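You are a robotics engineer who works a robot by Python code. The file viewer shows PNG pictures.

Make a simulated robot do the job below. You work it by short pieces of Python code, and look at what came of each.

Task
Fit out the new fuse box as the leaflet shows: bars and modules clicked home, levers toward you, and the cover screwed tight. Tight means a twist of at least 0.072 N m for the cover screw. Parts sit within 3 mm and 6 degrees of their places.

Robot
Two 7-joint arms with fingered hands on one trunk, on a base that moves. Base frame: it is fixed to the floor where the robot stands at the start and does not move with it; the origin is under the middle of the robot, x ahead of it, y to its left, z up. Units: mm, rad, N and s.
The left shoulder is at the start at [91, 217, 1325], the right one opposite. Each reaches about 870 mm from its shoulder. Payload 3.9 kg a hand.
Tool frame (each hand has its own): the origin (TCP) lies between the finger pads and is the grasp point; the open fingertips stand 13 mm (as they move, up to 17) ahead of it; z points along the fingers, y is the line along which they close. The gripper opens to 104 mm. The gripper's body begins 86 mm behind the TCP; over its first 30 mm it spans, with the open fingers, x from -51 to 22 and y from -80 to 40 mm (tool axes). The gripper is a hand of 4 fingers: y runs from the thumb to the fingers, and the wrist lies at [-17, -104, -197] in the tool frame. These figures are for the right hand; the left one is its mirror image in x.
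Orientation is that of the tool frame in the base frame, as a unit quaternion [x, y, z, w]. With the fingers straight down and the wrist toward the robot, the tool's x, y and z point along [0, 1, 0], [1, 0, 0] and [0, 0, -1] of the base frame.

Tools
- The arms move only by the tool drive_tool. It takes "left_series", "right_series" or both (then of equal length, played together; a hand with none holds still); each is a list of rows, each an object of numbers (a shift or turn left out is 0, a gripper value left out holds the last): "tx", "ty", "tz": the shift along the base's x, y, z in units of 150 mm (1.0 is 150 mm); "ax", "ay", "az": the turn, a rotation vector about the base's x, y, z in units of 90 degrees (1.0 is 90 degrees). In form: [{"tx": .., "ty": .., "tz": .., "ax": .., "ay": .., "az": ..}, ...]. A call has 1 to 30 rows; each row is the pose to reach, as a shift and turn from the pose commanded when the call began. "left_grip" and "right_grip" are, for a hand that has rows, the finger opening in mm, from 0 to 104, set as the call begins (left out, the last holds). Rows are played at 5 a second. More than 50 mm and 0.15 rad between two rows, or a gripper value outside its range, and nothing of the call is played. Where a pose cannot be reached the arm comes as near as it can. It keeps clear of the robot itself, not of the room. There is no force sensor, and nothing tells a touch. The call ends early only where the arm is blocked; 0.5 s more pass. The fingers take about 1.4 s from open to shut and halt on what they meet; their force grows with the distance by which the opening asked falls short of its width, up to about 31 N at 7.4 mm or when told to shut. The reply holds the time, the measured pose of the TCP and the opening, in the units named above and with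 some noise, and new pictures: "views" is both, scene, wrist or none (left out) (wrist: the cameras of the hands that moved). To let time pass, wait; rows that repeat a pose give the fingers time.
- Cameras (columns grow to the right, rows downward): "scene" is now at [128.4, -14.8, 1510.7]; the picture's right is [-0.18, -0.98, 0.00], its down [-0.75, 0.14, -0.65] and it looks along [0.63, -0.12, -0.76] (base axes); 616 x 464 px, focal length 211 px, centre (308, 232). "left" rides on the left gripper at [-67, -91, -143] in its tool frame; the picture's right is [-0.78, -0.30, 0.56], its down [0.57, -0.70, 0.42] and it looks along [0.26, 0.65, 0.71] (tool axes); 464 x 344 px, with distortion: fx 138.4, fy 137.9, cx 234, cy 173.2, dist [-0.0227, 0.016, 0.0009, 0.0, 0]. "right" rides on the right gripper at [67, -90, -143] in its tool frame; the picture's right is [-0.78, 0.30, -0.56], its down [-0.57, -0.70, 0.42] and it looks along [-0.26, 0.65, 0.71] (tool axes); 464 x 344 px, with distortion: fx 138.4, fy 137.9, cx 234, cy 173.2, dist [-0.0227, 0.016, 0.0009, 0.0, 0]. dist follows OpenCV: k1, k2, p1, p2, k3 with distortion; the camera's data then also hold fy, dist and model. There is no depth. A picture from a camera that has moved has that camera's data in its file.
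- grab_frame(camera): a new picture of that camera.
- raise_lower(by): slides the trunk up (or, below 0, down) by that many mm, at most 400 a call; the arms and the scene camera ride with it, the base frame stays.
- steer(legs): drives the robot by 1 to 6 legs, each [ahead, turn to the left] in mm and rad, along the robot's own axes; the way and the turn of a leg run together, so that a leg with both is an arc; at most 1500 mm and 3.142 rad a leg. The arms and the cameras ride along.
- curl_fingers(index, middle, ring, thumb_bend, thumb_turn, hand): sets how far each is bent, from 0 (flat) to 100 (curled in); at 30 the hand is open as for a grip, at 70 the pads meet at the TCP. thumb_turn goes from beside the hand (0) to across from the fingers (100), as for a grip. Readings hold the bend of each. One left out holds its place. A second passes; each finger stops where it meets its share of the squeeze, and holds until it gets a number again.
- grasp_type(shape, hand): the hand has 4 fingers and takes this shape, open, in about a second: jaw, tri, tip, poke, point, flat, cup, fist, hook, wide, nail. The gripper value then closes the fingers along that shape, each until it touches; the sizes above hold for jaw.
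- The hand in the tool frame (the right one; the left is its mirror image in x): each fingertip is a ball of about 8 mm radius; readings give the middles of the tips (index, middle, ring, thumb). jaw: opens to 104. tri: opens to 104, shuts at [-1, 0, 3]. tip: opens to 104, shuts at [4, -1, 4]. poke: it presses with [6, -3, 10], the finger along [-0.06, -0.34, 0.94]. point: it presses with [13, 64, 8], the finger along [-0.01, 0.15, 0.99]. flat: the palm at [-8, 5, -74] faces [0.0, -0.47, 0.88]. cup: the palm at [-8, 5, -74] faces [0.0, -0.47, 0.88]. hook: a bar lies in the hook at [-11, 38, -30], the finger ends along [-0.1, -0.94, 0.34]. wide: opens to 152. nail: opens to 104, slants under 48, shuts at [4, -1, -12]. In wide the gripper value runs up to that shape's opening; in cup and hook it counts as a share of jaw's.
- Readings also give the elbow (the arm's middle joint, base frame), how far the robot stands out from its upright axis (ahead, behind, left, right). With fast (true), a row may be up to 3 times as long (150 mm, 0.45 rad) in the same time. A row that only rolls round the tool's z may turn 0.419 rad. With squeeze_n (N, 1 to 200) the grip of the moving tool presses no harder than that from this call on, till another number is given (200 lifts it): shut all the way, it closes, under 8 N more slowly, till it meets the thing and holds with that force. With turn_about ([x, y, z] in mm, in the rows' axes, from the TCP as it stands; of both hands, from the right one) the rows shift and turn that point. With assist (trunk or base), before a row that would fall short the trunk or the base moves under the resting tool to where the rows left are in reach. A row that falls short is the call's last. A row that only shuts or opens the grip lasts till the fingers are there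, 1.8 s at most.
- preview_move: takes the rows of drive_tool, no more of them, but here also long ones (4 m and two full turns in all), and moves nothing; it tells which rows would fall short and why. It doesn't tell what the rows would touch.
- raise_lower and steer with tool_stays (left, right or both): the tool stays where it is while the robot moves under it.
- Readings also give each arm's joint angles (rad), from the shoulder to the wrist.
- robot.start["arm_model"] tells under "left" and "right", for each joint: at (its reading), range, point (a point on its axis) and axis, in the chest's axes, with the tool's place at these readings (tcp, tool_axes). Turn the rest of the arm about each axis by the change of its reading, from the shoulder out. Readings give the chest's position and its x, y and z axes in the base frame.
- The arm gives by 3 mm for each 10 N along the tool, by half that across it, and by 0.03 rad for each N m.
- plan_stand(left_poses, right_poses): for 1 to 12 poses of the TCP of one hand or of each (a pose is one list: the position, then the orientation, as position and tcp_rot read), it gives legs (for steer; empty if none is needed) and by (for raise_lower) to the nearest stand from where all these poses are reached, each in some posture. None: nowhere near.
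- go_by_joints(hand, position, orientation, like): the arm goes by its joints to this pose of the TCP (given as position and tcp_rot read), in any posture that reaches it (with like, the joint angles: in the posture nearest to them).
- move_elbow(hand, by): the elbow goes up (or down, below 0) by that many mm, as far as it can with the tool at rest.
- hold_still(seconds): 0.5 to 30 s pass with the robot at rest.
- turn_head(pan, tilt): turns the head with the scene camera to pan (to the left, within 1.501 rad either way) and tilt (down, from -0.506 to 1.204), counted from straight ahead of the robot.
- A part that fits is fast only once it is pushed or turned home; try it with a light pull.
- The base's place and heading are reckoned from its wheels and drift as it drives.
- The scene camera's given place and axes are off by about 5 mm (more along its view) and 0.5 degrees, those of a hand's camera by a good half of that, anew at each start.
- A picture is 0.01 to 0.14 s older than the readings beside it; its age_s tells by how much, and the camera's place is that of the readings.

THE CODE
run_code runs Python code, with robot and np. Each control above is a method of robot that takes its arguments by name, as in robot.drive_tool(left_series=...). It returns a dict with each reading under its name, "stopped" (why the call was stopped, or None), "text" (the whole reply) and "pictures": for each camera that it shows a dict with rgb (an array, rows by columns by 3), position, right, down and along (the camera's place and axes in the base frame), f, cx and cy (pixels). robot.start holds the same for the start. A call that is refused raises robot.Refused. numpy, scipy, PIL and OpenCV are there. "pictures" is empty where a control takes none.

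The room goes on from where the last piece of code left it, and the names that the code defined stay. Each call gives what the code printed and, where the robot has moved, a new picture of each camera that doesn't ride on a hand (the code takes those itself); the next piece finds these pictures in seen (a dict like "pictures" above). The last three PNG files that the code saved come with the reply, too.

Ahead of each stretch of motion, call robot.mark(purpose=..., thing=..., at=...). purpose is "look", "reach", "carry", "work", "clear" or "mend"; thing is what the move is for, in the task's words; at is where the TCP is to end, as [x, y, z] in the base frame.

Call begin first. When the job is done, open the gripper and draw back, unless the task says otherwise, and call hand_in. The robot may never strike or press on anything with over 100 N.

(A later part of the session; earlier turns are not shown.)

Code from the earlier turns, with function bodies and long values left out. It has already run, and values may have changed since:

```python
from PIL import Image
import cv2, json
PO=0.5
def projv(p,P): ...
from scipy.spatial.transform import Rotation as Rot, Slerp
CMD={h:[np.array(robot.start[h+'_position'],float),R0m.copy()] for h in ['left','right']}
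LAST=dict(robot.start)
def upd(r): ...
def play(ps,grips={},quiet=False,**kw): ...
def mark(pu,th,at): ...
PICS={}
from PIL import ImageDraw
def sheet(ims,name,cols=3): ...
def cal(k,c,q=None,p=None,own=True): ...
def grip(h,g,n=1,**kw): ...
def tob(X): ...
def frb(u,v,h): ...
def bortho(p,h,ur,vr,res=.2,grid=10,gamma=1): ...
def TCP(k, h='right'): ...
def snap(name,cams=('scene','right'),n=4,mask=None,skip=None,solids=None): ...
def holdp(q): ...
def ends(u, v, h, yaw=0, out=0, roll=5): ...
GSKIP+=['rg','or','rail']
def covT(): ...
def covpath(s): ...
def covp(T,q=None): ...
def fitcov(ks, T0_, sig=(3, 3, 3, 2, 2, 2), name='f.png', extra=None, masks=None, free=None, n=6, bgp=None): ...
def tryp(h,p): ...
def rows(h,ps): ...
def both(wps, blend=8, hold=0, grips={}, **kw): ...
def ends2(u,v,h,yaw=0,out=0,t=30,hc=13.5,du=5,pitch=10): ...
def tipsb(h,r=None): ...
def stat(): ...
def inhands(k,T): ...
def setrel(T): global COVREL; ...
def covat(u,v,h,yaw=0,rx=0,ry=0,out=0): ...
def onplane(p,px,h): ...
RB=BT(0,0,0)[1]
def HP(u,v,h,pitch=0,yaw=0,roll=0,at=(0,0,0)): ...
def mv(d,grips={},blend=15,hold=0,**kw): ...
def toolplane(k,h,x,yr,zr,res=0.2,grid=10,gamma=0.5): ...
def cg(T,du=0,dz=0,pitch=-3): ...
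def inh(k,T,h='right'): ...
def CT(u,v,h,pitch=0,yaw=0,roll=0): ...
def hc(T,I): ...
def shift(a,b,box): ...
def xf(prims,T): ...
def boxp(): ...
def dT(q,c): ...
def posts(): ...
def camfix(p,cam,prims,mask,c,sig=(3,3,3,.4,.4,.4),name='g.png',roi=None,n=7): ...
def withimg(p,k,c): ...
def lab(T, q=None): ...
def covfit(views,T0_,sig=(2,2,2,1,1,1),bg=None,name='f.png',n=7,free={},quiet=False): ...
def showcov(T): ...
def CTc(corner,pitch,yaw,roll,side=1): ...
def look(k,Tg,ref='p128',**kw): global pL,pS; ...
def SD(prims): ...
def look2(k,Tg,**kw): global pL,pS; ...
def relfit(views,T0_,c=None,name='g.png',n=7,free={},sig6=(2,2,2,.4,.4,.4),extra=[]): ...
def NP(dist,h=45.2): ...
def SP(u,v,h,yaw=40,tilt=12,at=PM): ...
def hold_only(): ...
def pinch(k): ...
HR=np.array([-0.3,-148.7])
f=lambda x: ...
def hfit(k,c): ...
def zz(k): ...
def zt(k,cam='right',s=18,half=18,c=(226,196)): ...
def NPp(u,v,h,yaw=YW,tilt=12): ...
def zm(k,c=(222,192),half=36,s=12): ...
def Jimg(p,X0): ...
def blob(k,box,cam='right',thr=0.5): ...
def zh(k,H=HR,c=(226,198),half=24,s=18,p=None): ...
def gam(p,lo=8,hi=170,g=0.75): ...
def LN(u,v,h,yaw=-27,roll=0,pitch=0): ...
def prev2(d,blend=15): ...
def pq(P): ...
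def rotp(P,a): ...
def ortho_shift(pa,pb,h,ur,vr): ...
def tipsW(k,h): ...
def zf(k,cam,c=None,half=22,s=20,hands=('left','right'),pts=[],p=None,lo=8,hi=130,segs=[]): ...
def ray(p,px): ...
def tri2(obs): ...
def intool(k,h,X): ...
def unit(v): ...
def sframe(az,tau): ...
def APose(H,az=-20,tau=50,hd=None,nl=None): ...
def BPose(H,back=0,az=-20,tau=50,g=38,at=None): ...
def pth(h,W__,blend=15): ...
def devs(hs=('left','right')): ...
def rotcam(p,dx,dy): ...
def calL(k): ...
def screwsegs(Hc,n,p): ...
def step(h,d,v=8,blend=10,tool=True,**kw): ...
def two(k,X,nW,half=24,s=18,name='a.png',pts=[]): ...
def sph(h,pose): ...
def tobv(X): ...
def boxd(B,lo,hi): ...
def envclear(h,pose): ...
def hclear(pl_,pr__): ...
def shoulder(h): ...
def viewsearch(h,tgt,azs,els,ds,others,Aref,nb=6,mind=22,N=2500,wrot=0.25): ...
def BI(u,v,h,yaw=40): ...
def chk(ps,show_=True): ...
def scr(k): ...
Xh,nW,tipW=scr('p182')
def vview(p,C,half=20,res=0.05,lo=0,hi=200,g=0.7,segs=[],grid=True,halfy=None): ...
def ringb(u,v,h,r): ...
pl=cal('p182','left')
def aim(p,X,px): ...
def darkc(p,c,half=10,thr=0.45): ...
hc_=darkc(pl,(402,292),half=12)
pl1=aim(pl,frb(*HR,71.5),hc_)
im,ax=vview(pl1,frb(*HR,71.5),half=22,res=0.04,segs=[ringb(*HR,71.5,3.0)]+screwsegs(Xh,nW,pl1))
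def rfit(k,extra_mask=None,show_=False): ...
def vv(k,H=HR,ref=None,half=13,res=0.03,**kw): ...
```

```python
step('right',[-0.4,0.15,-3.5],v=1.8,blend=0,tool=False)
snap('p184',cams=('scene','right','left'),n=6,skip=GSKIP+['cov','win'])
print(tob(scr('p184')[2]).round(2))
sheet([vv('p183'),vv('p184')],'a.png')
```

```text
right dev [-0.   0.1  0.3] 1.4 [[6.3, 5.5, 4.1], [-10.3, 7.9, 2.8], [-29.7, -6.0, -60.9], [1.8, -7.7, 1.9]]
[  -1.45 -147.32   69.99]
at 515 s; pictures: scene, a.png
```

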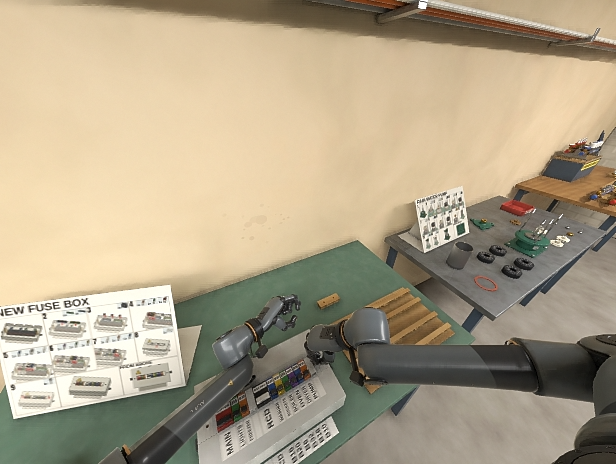

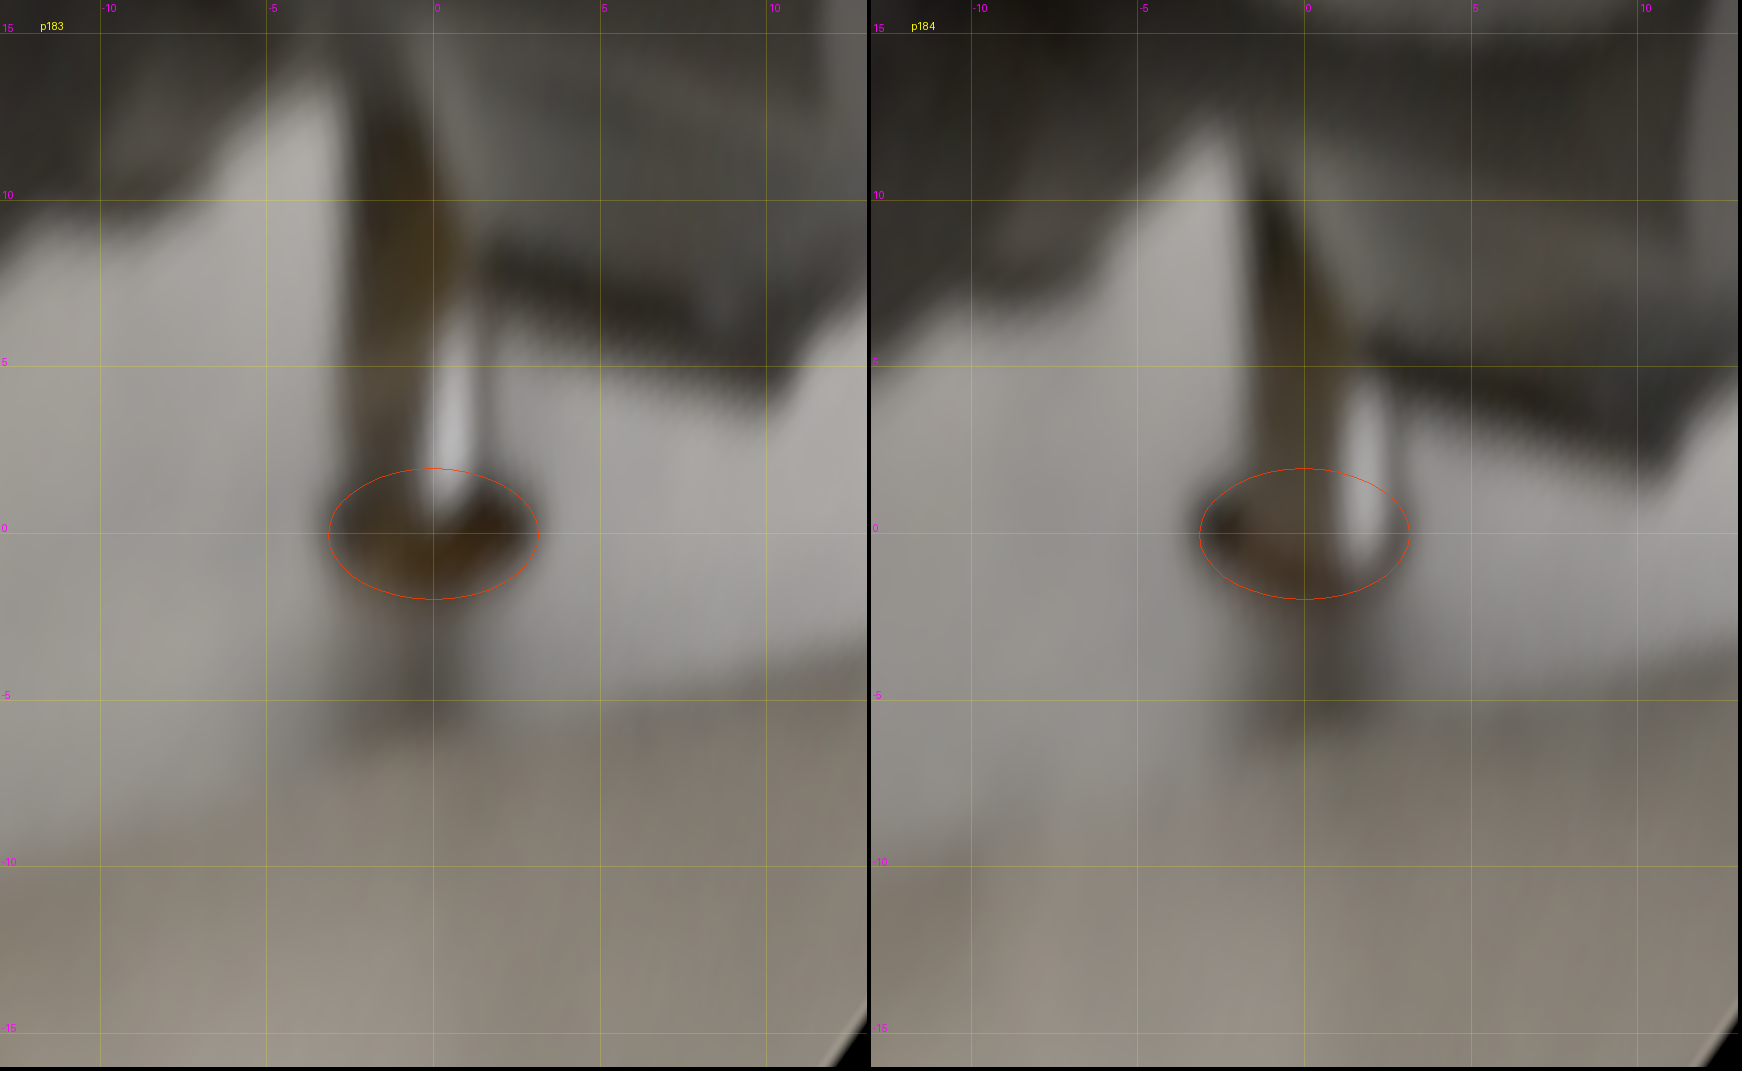

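```python
step('right',[0.8,-0.3,-1.5],v=1.0,blend=0,tool=False)
snap('p185',cams=('scene','right','left'),n=6,skip=GSKIP+['cov','win'])
print(tob(scr('p185')[2]).round(2))
sheet([vv('p184'),vv('p185')],'a.png')
```

```text
right dev [0.6 0.4 1. ] 1.0 [[6.3, 5.5, 4.1], [-10.3, 7.9, 2.8], [-29.7, -6.0, -60.9], [1.8, -7.7, 1.9]]
[  -0.95 -147.84   68.75]
at 516 s; pictures: scene, a.png
```

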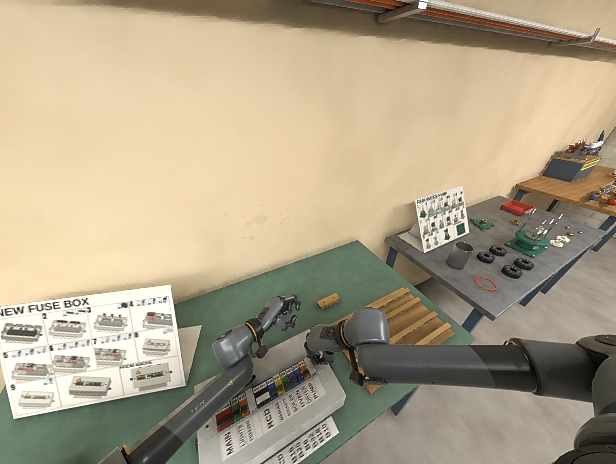

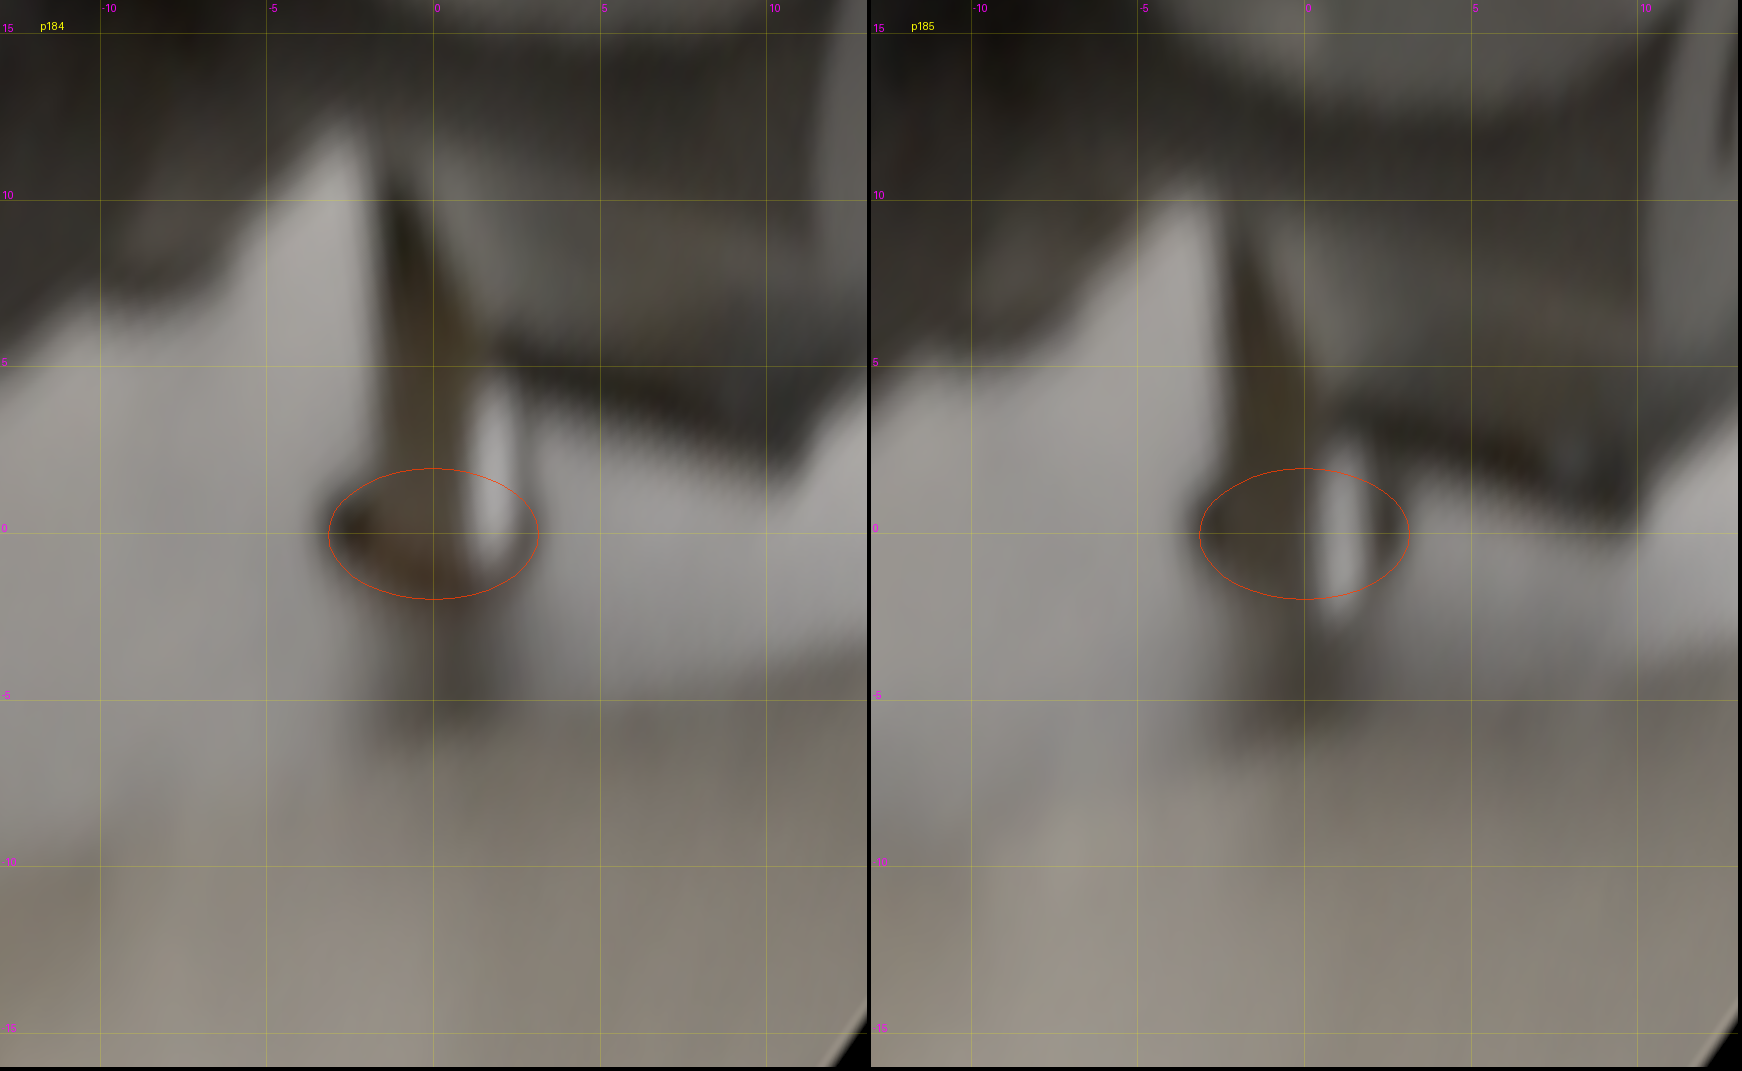

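```python
step('right',[0,-0.2,-2.5],v=1.3,blend=0,tool=False)
snap('p186',cams=('scene','right','left'),n=6,skip=GSKIP+['cov','win'])
print(tob(scr('p186')[2]).round(2))
sheet([vv('p185'),vv('p186')],'a.png')
```

```text
right dev [ 0.6 -0.5  0.7] 1.0 [[6.3, 5.5, 4.1], [-10.3, 7.9, 2.8], [-29.7, -6.0, -60.9], [1.8, -7.7, 1.9]]
[  -0.52 -148.41   66.23]
at 516 s; pictures: scene, a.png
```

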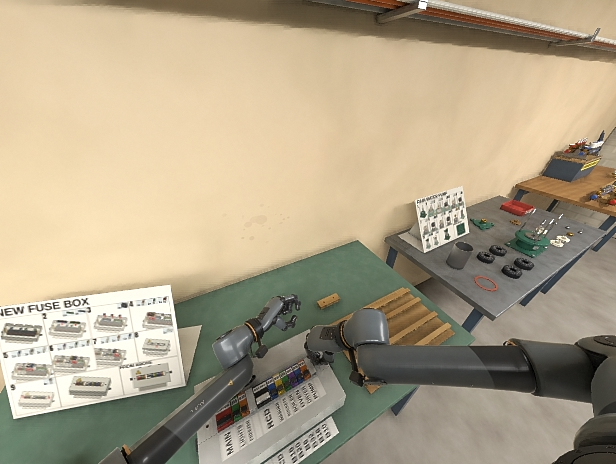

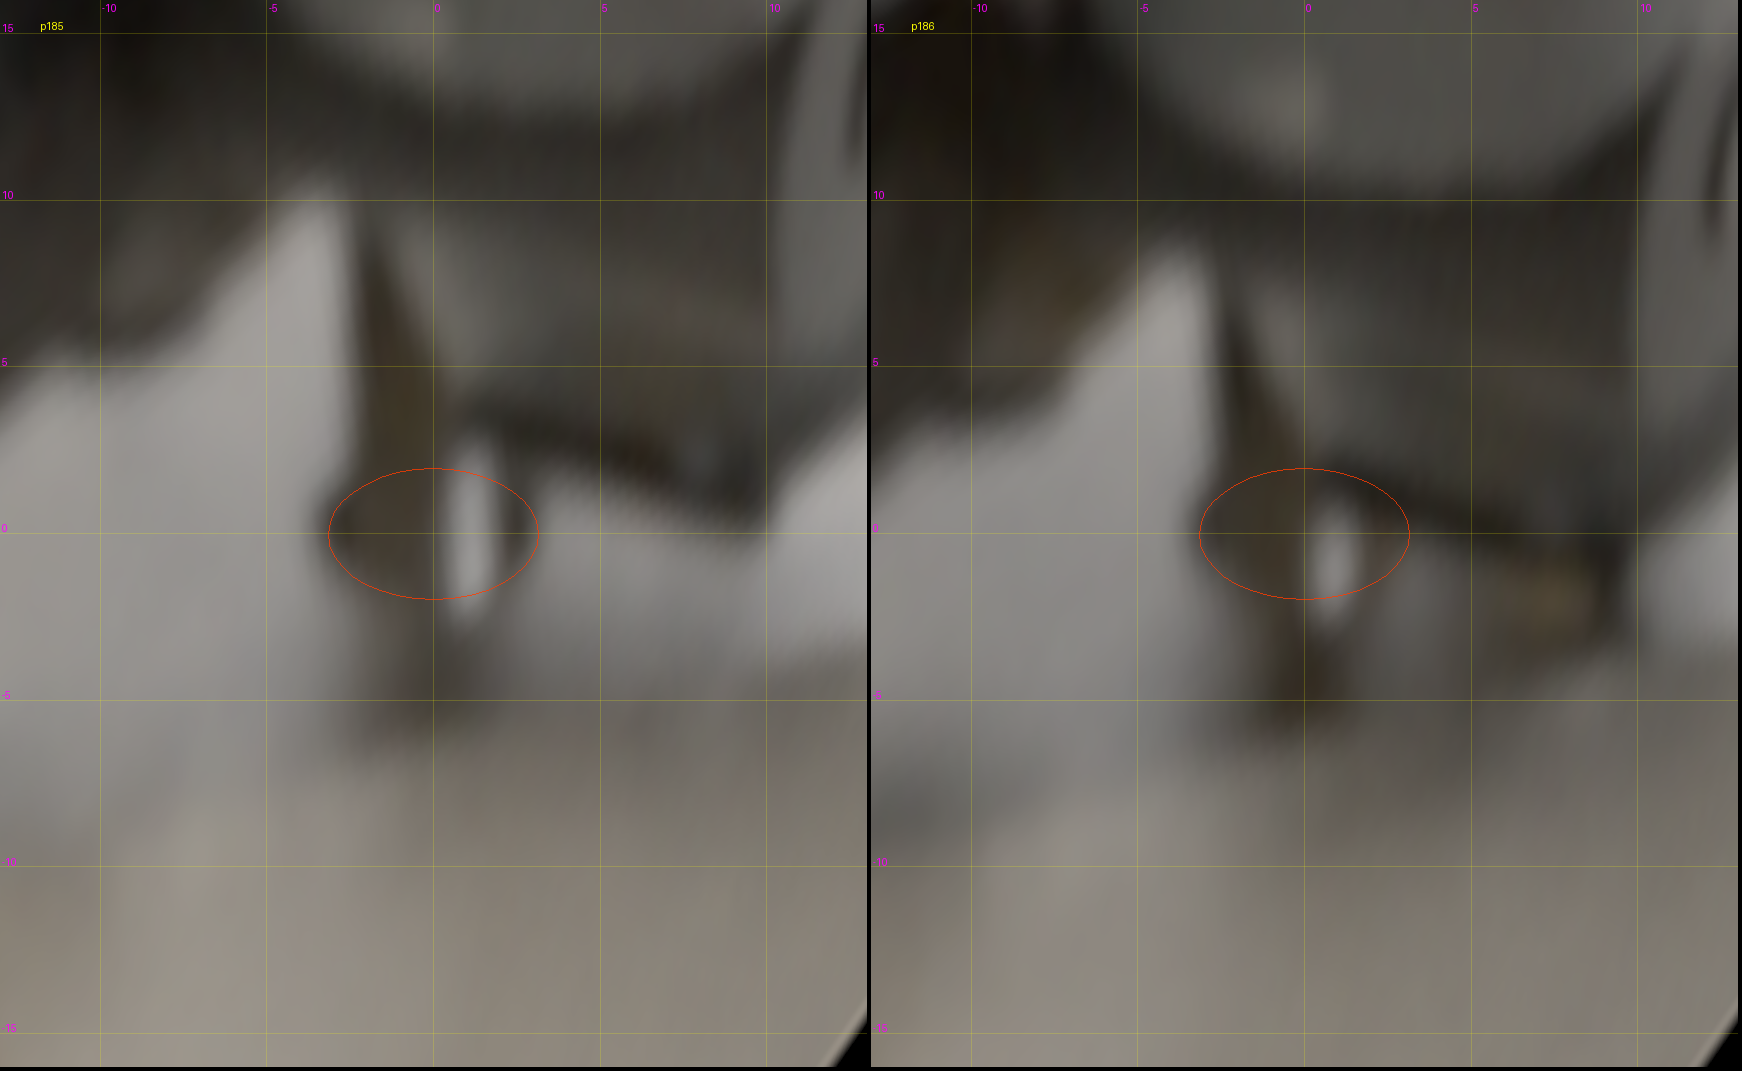

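```python
step('right',[0,0,-2.5],v=1.3,blend=0,tool=False)
snap('p187',cams=('scene','right','left'),n=4,skip=GSKIP+['cov','win'])
print(tob(scr('p187')[2]).round(2))
mark('clear','first cover screw',BI(*HR,95)[0])
grip('right',11,2)
step('right',[0,0,28],v=8,blend=10,tool=False)
snap('p188',cams=('scene','right','left'),n=6,skip=GSKIP+['cov','win'])
sheet([vv('p187'),vv('p188')],'a.png')
```

```text
right dev [-1.  -0.4  0.2] 1.0 [[6.3, 5.5, 4.1], [-10.3, 7.9, 2.8], [-29.7, -6.0, -60.9], [1.8, -7.7, 1.9]]
[  -1.78 -148.71   63.29]
right t 518.7 pos [ 560.5 -254.9  927.5] err [-1.15 -3.6  -1.49] roterr [-0.34 -0.23  0.04] grip 10.5 q [0.347, 1.23, -1.084, 2.279, 0.602, -0.658, 0.36] elb [265.4, -579.3, 1229.4]
right dev [ 0.3 -0.4  1.2] 11.6 [[7.3, 12.7, 3.8], [-11.7, 12.9, 4.6], [-30.0, -7.1, -53.9], [0.2, -13.9, 3.4]]
at 520 s; pictures: scene, a.png
```

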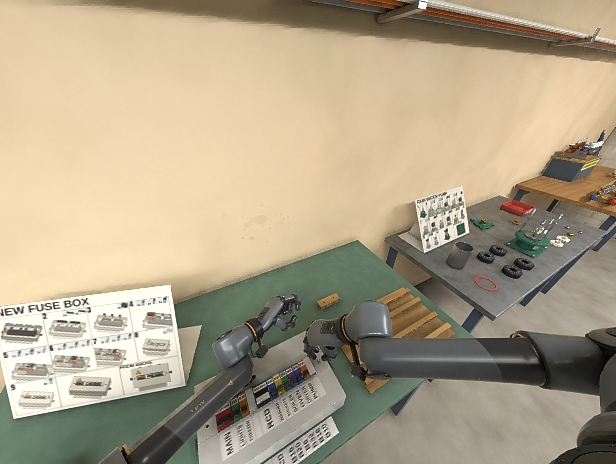

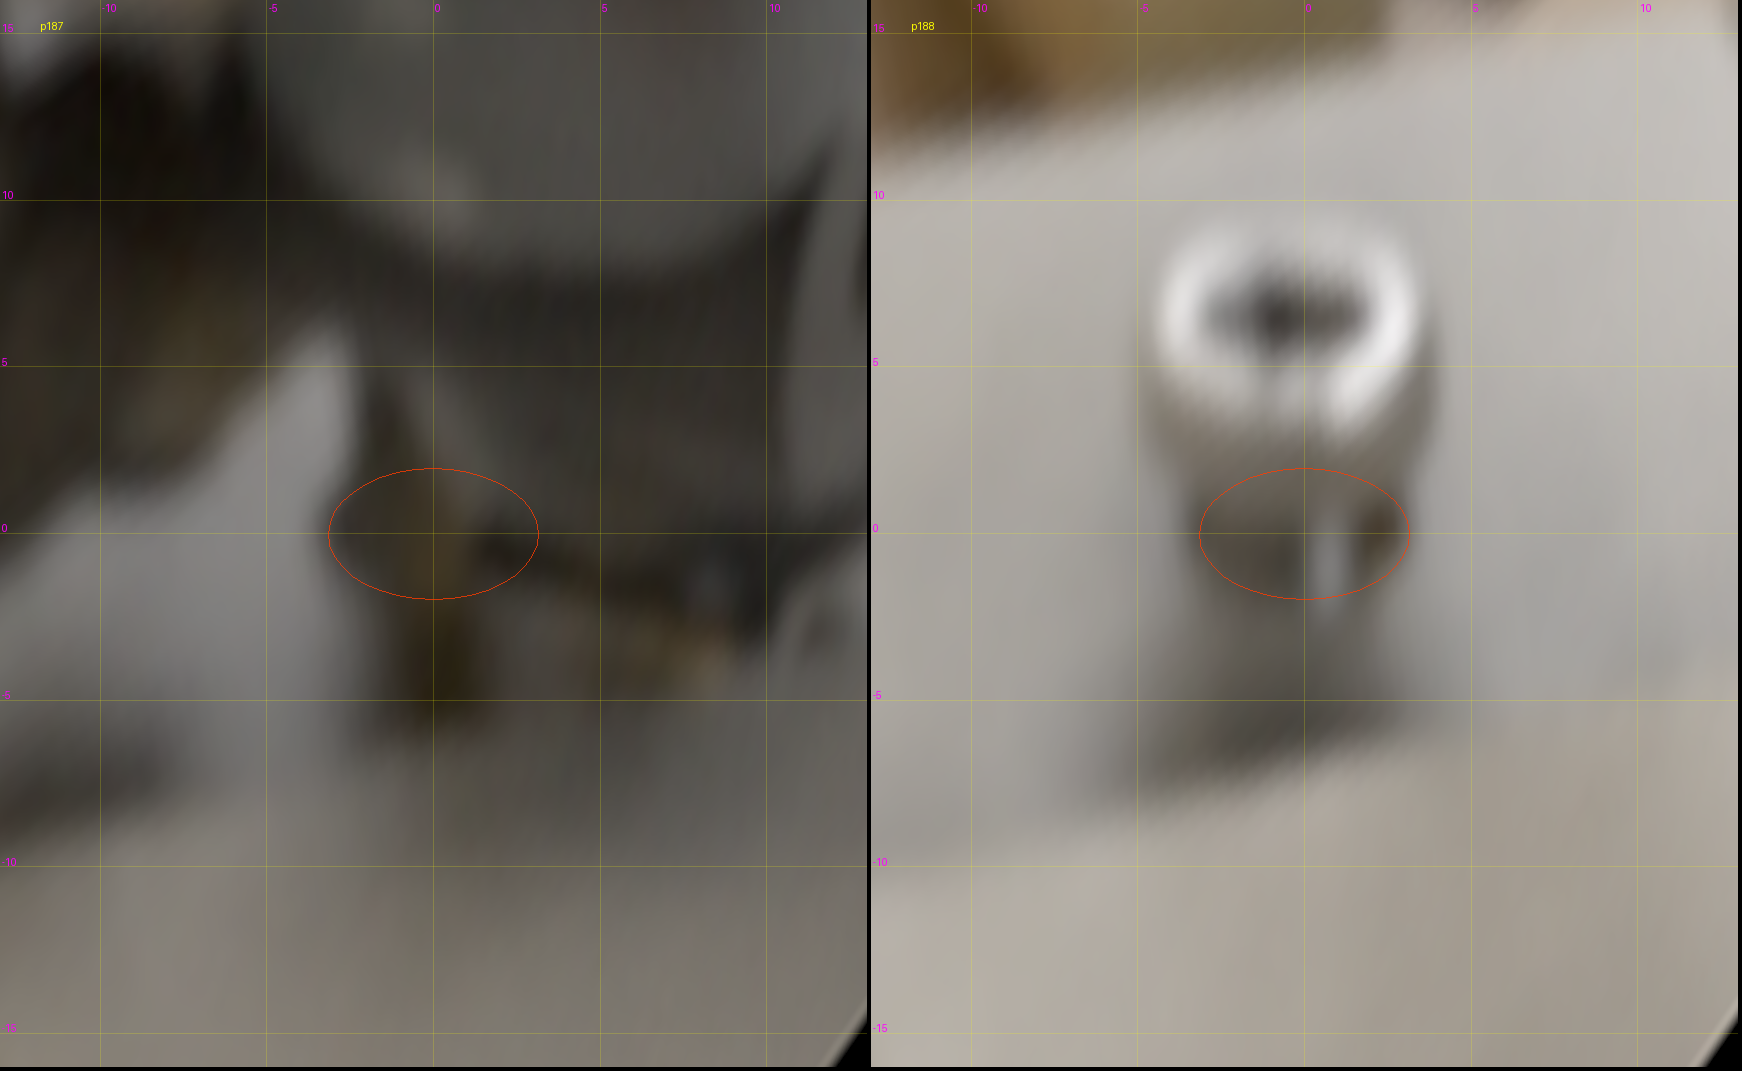

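```python
PNR=np.array([4.0,-1.5,-12.7])
def RN(u,v,h,yaw=2,roll=0,pitch=0): return HP(u,v,h,pitch,yaw,roll,at=PNR)
mark('mend','second dropped cover screw',RN(82,-192,30)[0])
upd(robot.grasp_type(shape='nail',hand='right'))
pL=pth('left',[(LN(155,-55,125,yaw=-25,roll=-20),25)],blend=20)
pR=[tuple(CMD['right'])]*2+pth('right',[(RN(55,-205,125,yaw=15),22),(RN(82,-202,95,roll=4),20),(RN(82,-197,45,roll=4),16)],blend=20)
chk({'left':pL,'right':pR})
```

```text
n 13 hand-hand [77, 80, 87, 92, 101, 114, 122, 112, 100, 101, 105, 111, 112]
left env [25, 27, 30, 33, 39, 47, 50, 50, 50, 50, 50, 50, 50]
right env [16, 16, 18, 27, 33, 35, 36, 26, 18, 14, 11, 10, 9]
['every row is in reach']
at 521 s; pictures: scene
```

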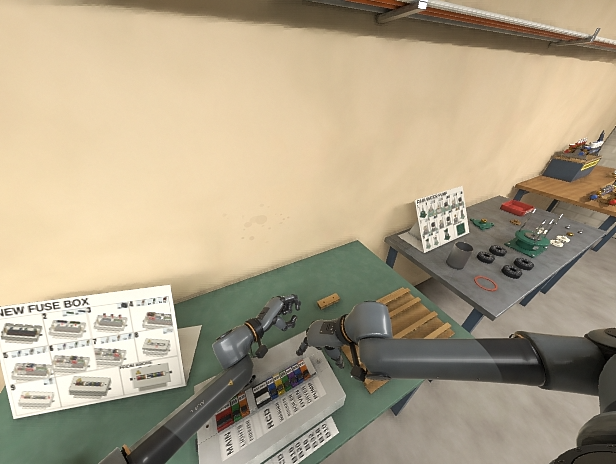

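```python
pR=[tuple(CMD['right'])]*2+pth('right',[(RN(55,-205,125,yaw=15),22),(RN(82,-202,95,roll=2),20),(RN(82,-195.5,30,roll=2),16)],blend=20)
play({'left':pL,'right':pR},{'right':19}); devs()
snap('p189',cams=('scene','right','left'),n=6,skip=GSKIP+['cov','win'])
pr_=cal('p189','right')
sheet([Image.fromarray(gam(PICS['p189'][c])['rgb']).resize((928,688),Image.BICUBIC) for c in ('left','right')],'a.png')
sheet([zf('p189','right',c=(228,200),half=32,s=13),bortho(gam(pr_),3.5,(50,120),(-230,-160),res=0.085)],'b.png')
print(tipsb('right').round(1))
```

```text
left t 526.5 pos [ 709.5 -144.6  952.2] err [-1.34 -2.22  0.12] roterr [0.04 0.05 0.14] grip 14.0 q [0.874, 0.867, -1.417, 1.874, 0.407, -0.721, 1.55] elb [500.7, 272.6, 1223.2]
right t 526.5 pos [ 654.  -293.8  858.1] err [ 0.14 -1.91 -1.15] roterr [-0.4   0.31  0.34] grip 20.0 q [0.269, 0.873, -0.976, 1.862, 0.213, -0.81, 0.937] elb [274.6, -521.7, 1144.4]
left dev [-0.3 -0.2  0.8] 14.0 [[-8.4, 14.7, -12.6], [11.1, -3.1, -45.9], [30.0, -6.5, -54.3], [-1.0, -15.3, -12.3]]
right dev [0.4 0.6 1.2] 20.0 [[8.2, 16.3, -11.8], [-11.5, -3.1, -45.3], [-30.0, -7.1, -53.9], [0.7, -18.7, -11.9]]
[[ 100.1 -189.9   30.3]
 [  81.7 -211.3   63.4]
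 [  78.5 -230.2   71.5]
 [  65.4 -198.8   30.4]]
at 526 s; pictures: scene, a.png, b.png
```

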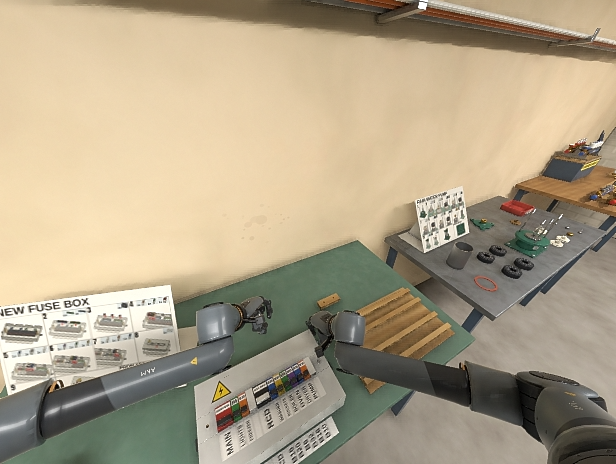

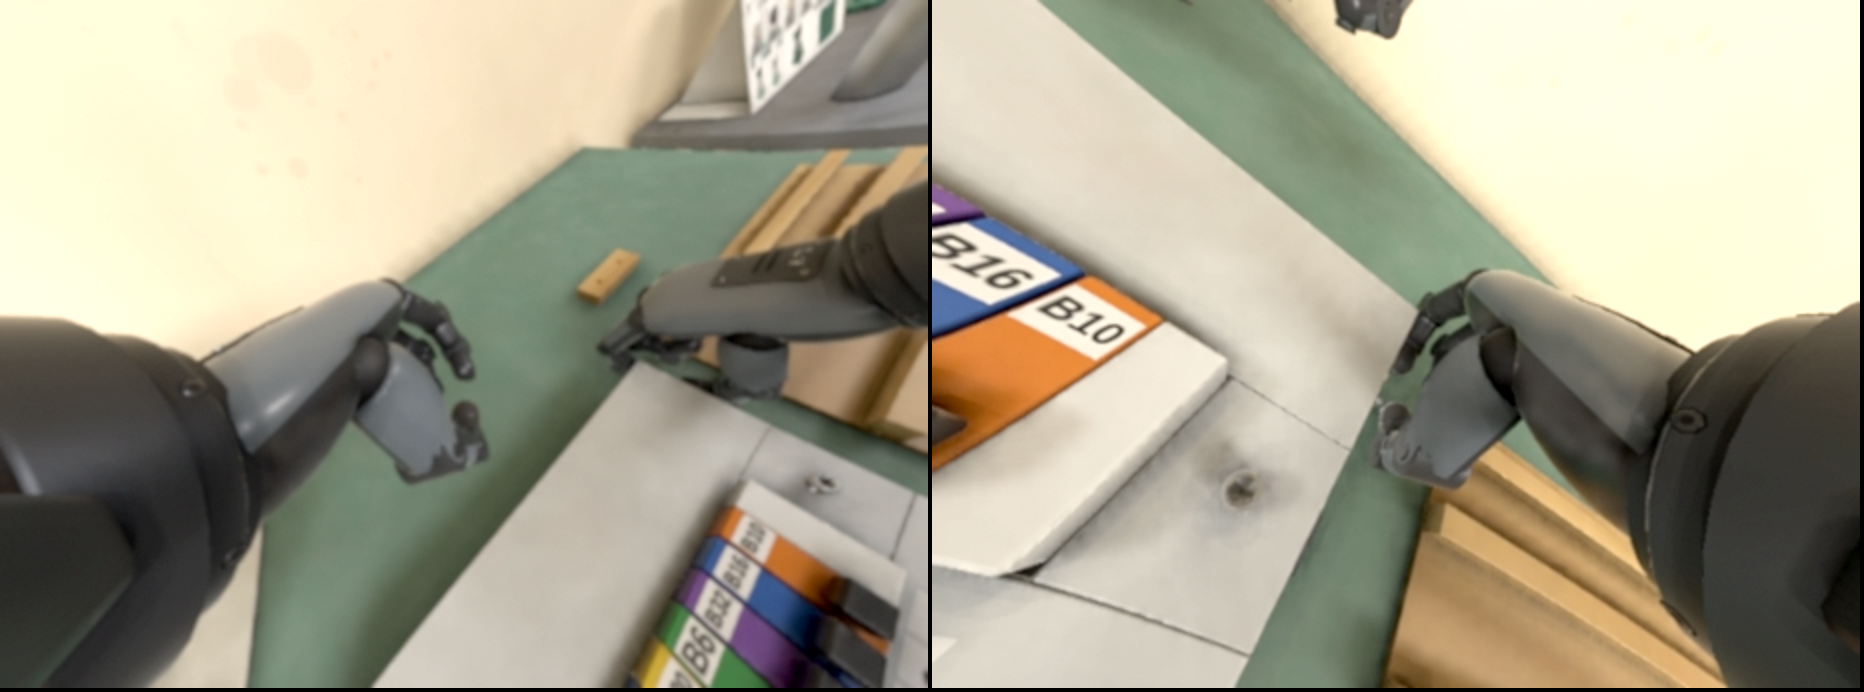

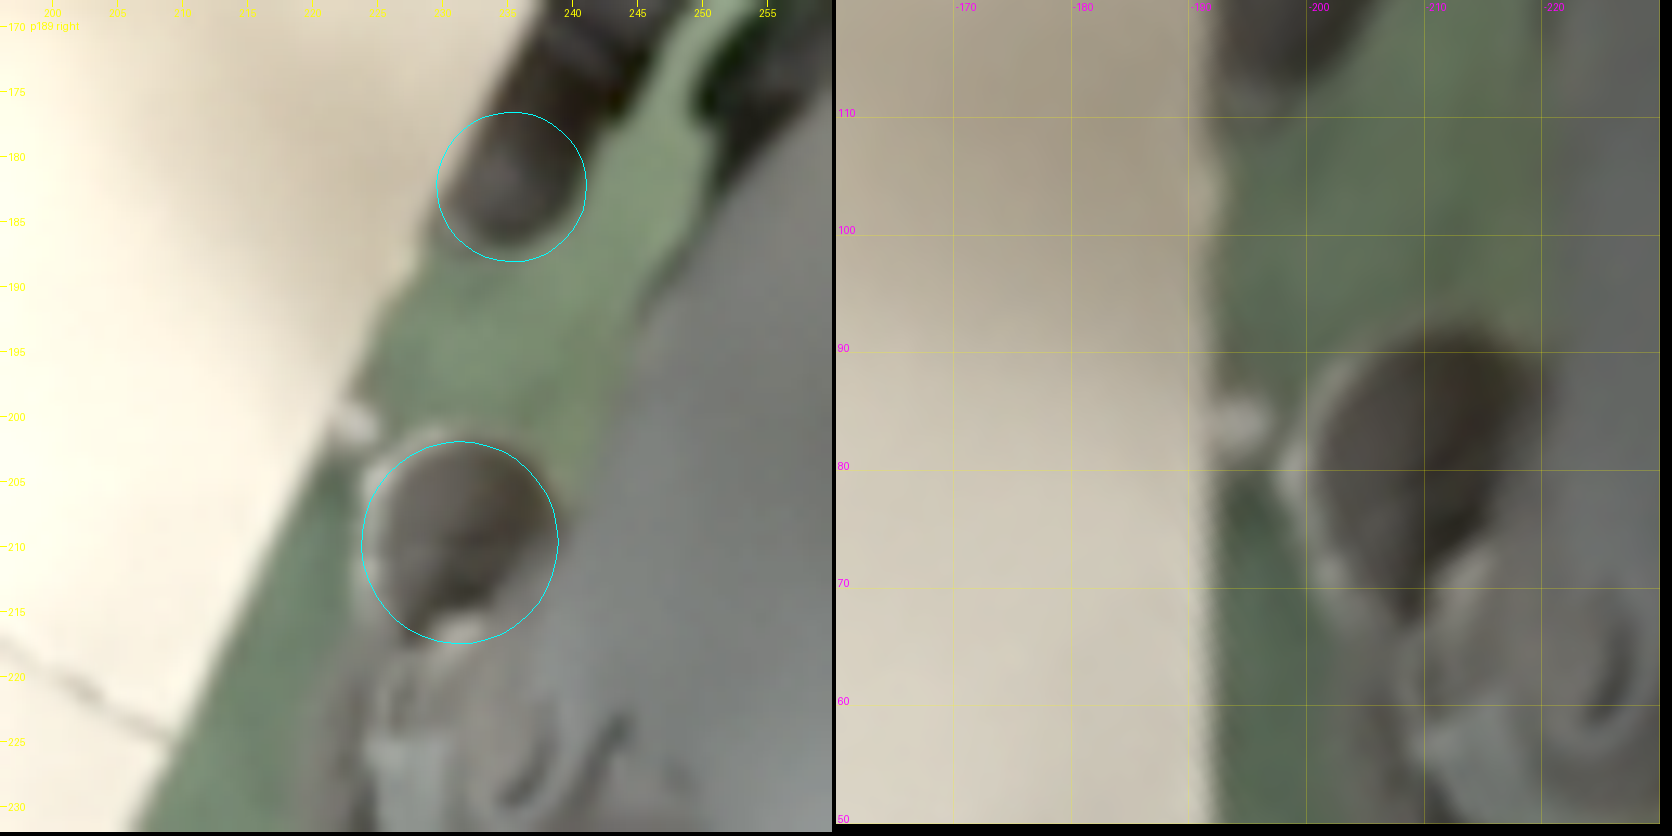

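```python
mv({'right':[(RN(82.3,-191.6,14,roll=1),9),(RN(82.3,-191.6,7.6,roll=1),4)]},blend=10)
snap('p190',cams=('scene','right','left'),n=6,skip=GSKIP+['cov','win'])
pr_=cal('p190','right')
sheet([zf('p190','right',c=(230,196),half=24,s=18),bortho(gam(pr_),3.5,(50,120),(-230,-160),res=0.085)],'a.png')
print(LAST['right_fingertips'])
```

```text
right t 527.7 pos [ 652.9 -290.5  835.6] err [-0.85 -2.3  -1.32] roterr [0.12 0.26 0.5 ] grip 20.0 q [0.269, 0.831, -1.004, 1.789, 0.157, -0.775, 0.958] elb [279.1, -510.4, 1134.4]
right dev [-0.6  0.3  1.1] tips [[99.3, -186.3, 7.8], [80.9, -207.5, 41.0], [77.8, -226.4, 49.2], [65.5, -194.3, 9.5]]
[[8.2, 16.3, -11.8], [-11.5, -3.1, -45.3], [-30.0, -7.1, -53.9], [1.8, -17.8, -13.5]]
at 528 s; pictures: scene, a.png
```

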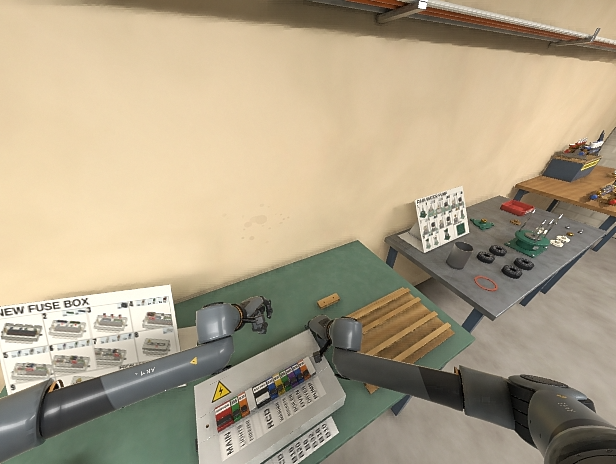

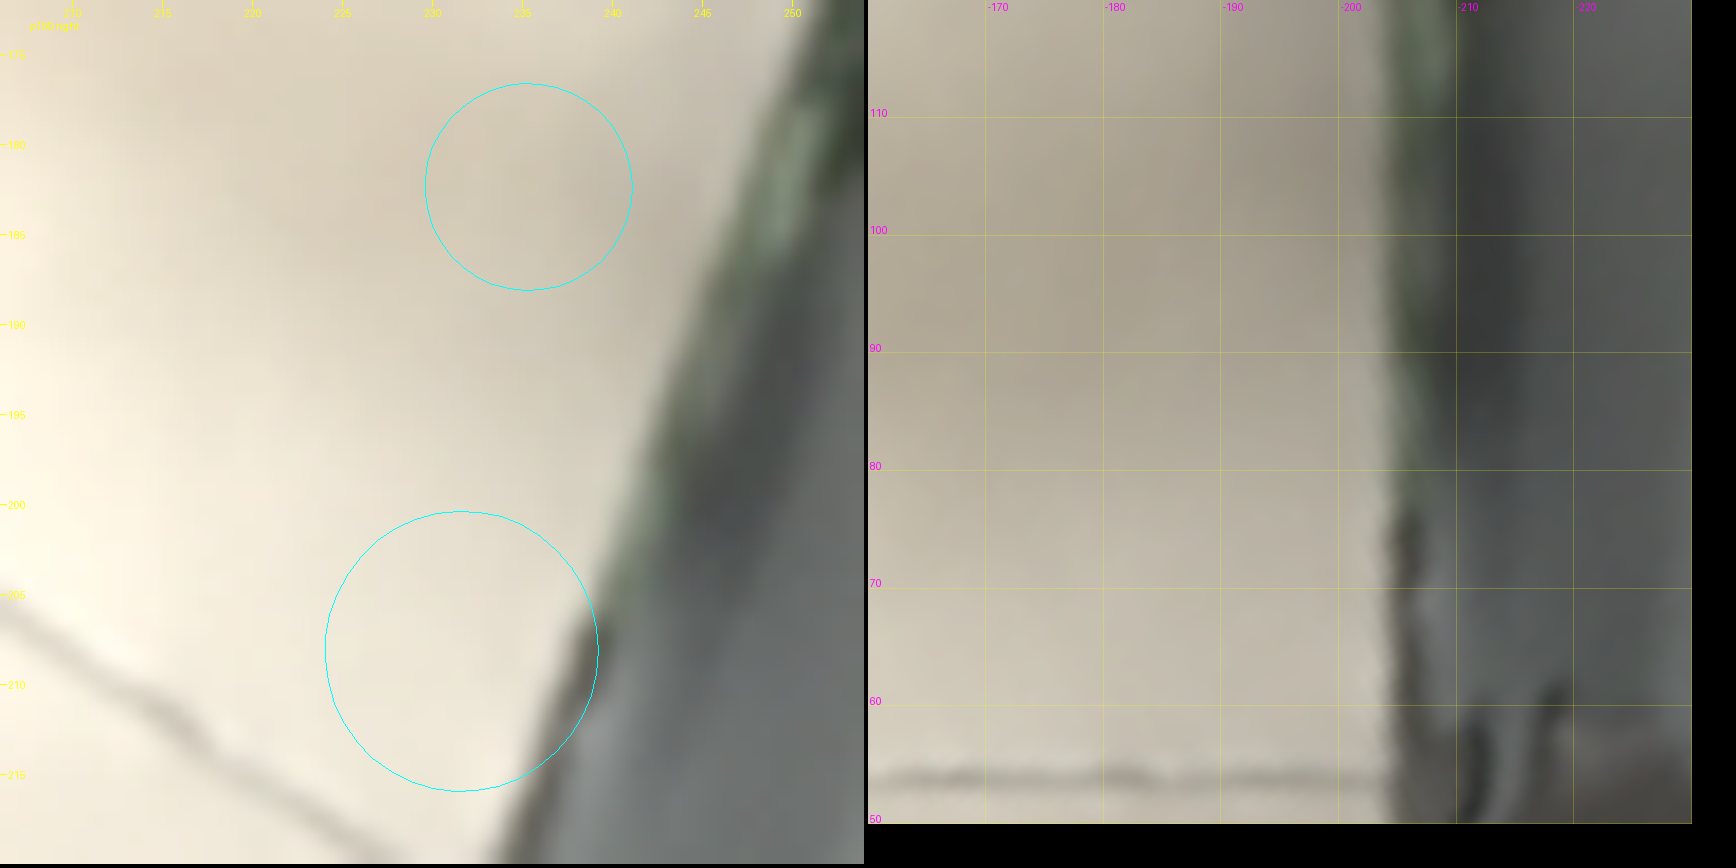

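```python
grip('right',0,6,squeeze_n=4); print(LAST['right_fingertips'])
mv({'right':[(RN(84,-194,10.5,roll=1),3),(RN(104,-207,10.5,yaw=-6),7)]},blend=10)
snap('p191',cams=('scene','right','left'),n=6,skip=GSKIP+['cov','win'])
pr_=cal('p191','right')
sheet([zf('p191','right',c=(226,196),half=24,s=18),bortho(gam(pr_),3.5,(60,130),(-235,-165),res=0.085)],'a.png')
print(LAST['right_fingertips'])
```

```text
right t 529.4 pos [ 652.3 -290.   836.4] err [-1.45 -1.8  -0.52] roterr [0.12 0.26 0.5 ] grip 1.7 q [0.269, 0.831, -1.004, 1.791, 0.157, -0.775, 0.958] elb [279.1, -510.4, 1134.4]
[[7.9, 5.4, -12.4], [-10.8, -3.1, -51.8], [-29.7, -7.1, -58.9], [0.5, -12.2, -13.8]]
right t 531.0 pos [ 676.4 -302.7  838.2] err [-0.13 -1.15 -1.69] roterr [0.08 0.24 0.06] grip 0.0 q [0.281, 0.764, -0.958, 1.726, 0.115, -0.862, 1.04] elb [285.6, -499.0, 1124.9]
right dev [0.2 1.4 0.7] tips [[110.2, -202.0, 10.5], [101.3, -220.3, 50.3], [96.9, -238.8, 58.7], [95.6, -208.9, 12.8]]
[[8.2, 4.0, -12.0], [-10.8, -3.1, -51.8], [-29.7, -5.6, -60.2], [-0.1, -9.8, -14.2]]
at 531 s; pictures: scene, a.png
```

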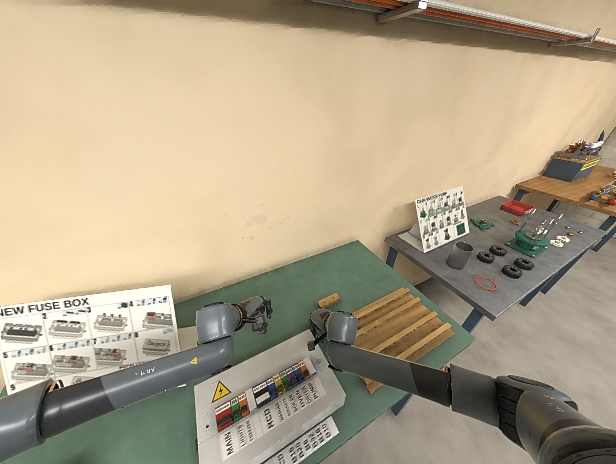

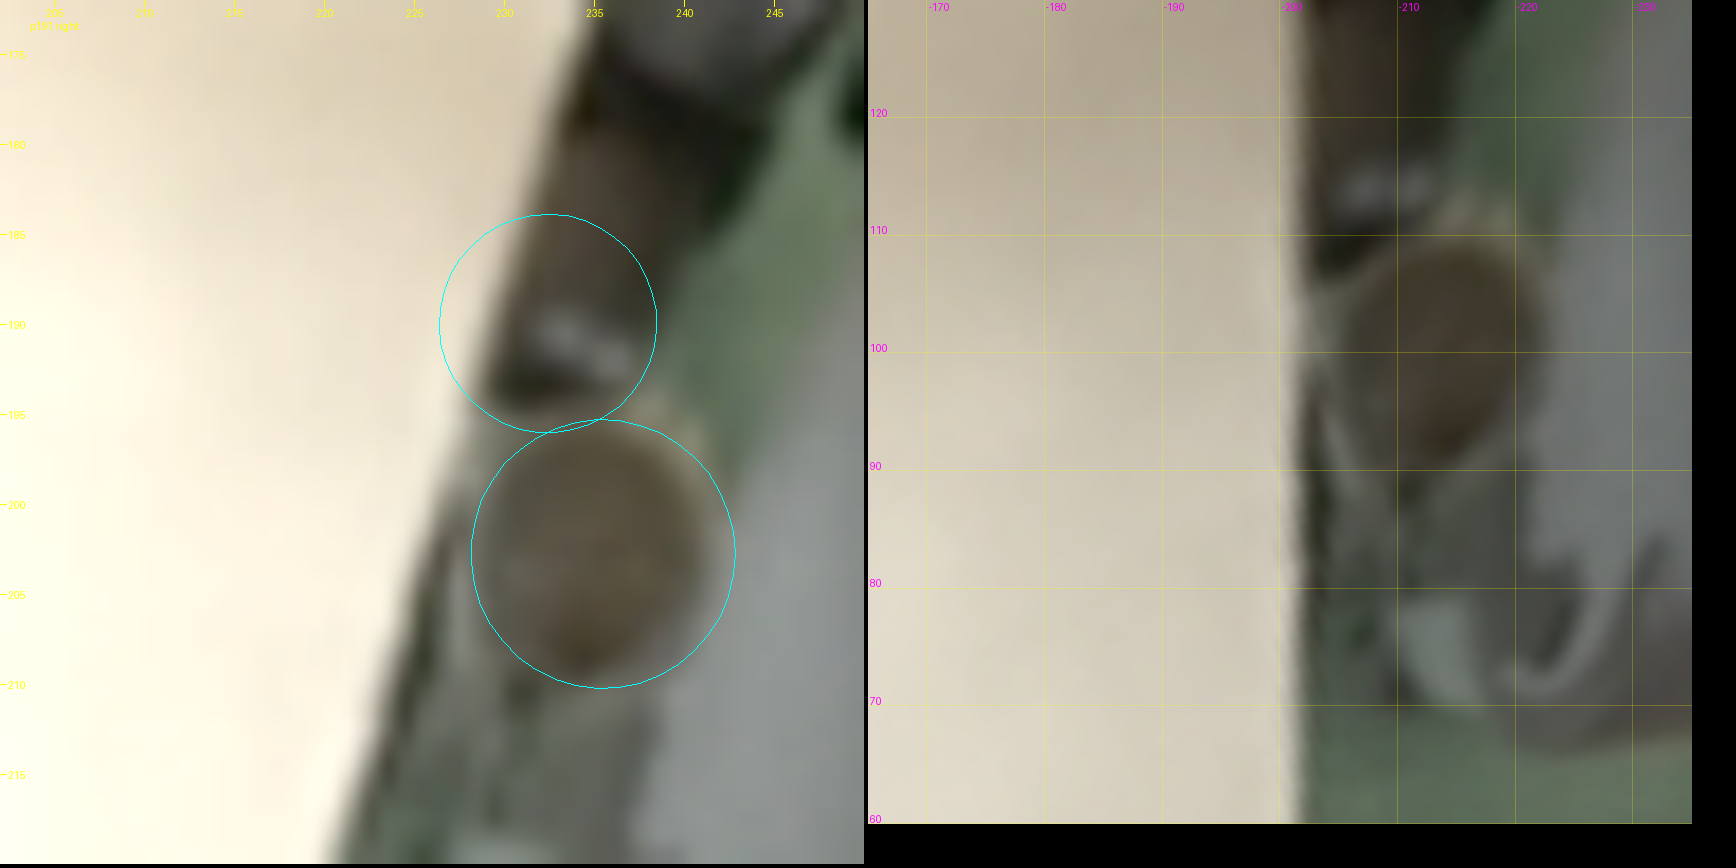

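```python
mv({'right':[(RN(143,-217,10.2,yaw=-27),11)]},blend=12)
snap('p192',cams=('scene','right','left'),n=6,skip=GSKIP+['cov','win'])
pr_=cal('p192','right')
sheet([zf('p192','right',c=(226,196),half=24,s=18),zf('p192','left',c=tuple(frb(135,-210,5)),half=36,s=12)],'a.png')
print(LAST['right_fingertips'])
```

```text
right t 532.5 pos [ 715.5 -308.9  838.8] err [ 0.62 -1.49 -0.79] roterr [-0.07  0.09  0.06] grip 0.0 q [0.339, 0.572, -0.901, 1.557, -0.003, -1.089, 1.295] elb [313.4, -453.6, 1100.2]
right dev [0.9 1.  1.6] tips [[150.7, -214.8, 11.1], [135.9, -228.5, 50.9], [125.1, -244.2, 59.4], [134.7, -215.9, 13.3]]
[[8.2, 4.0, -12.0], [-10.8, -3.1, -51.8], [-29.7, -5.6, -60.2], [-0.1, -9.8, -14.2]]
at 532 s; pictures: scene, a.png
```

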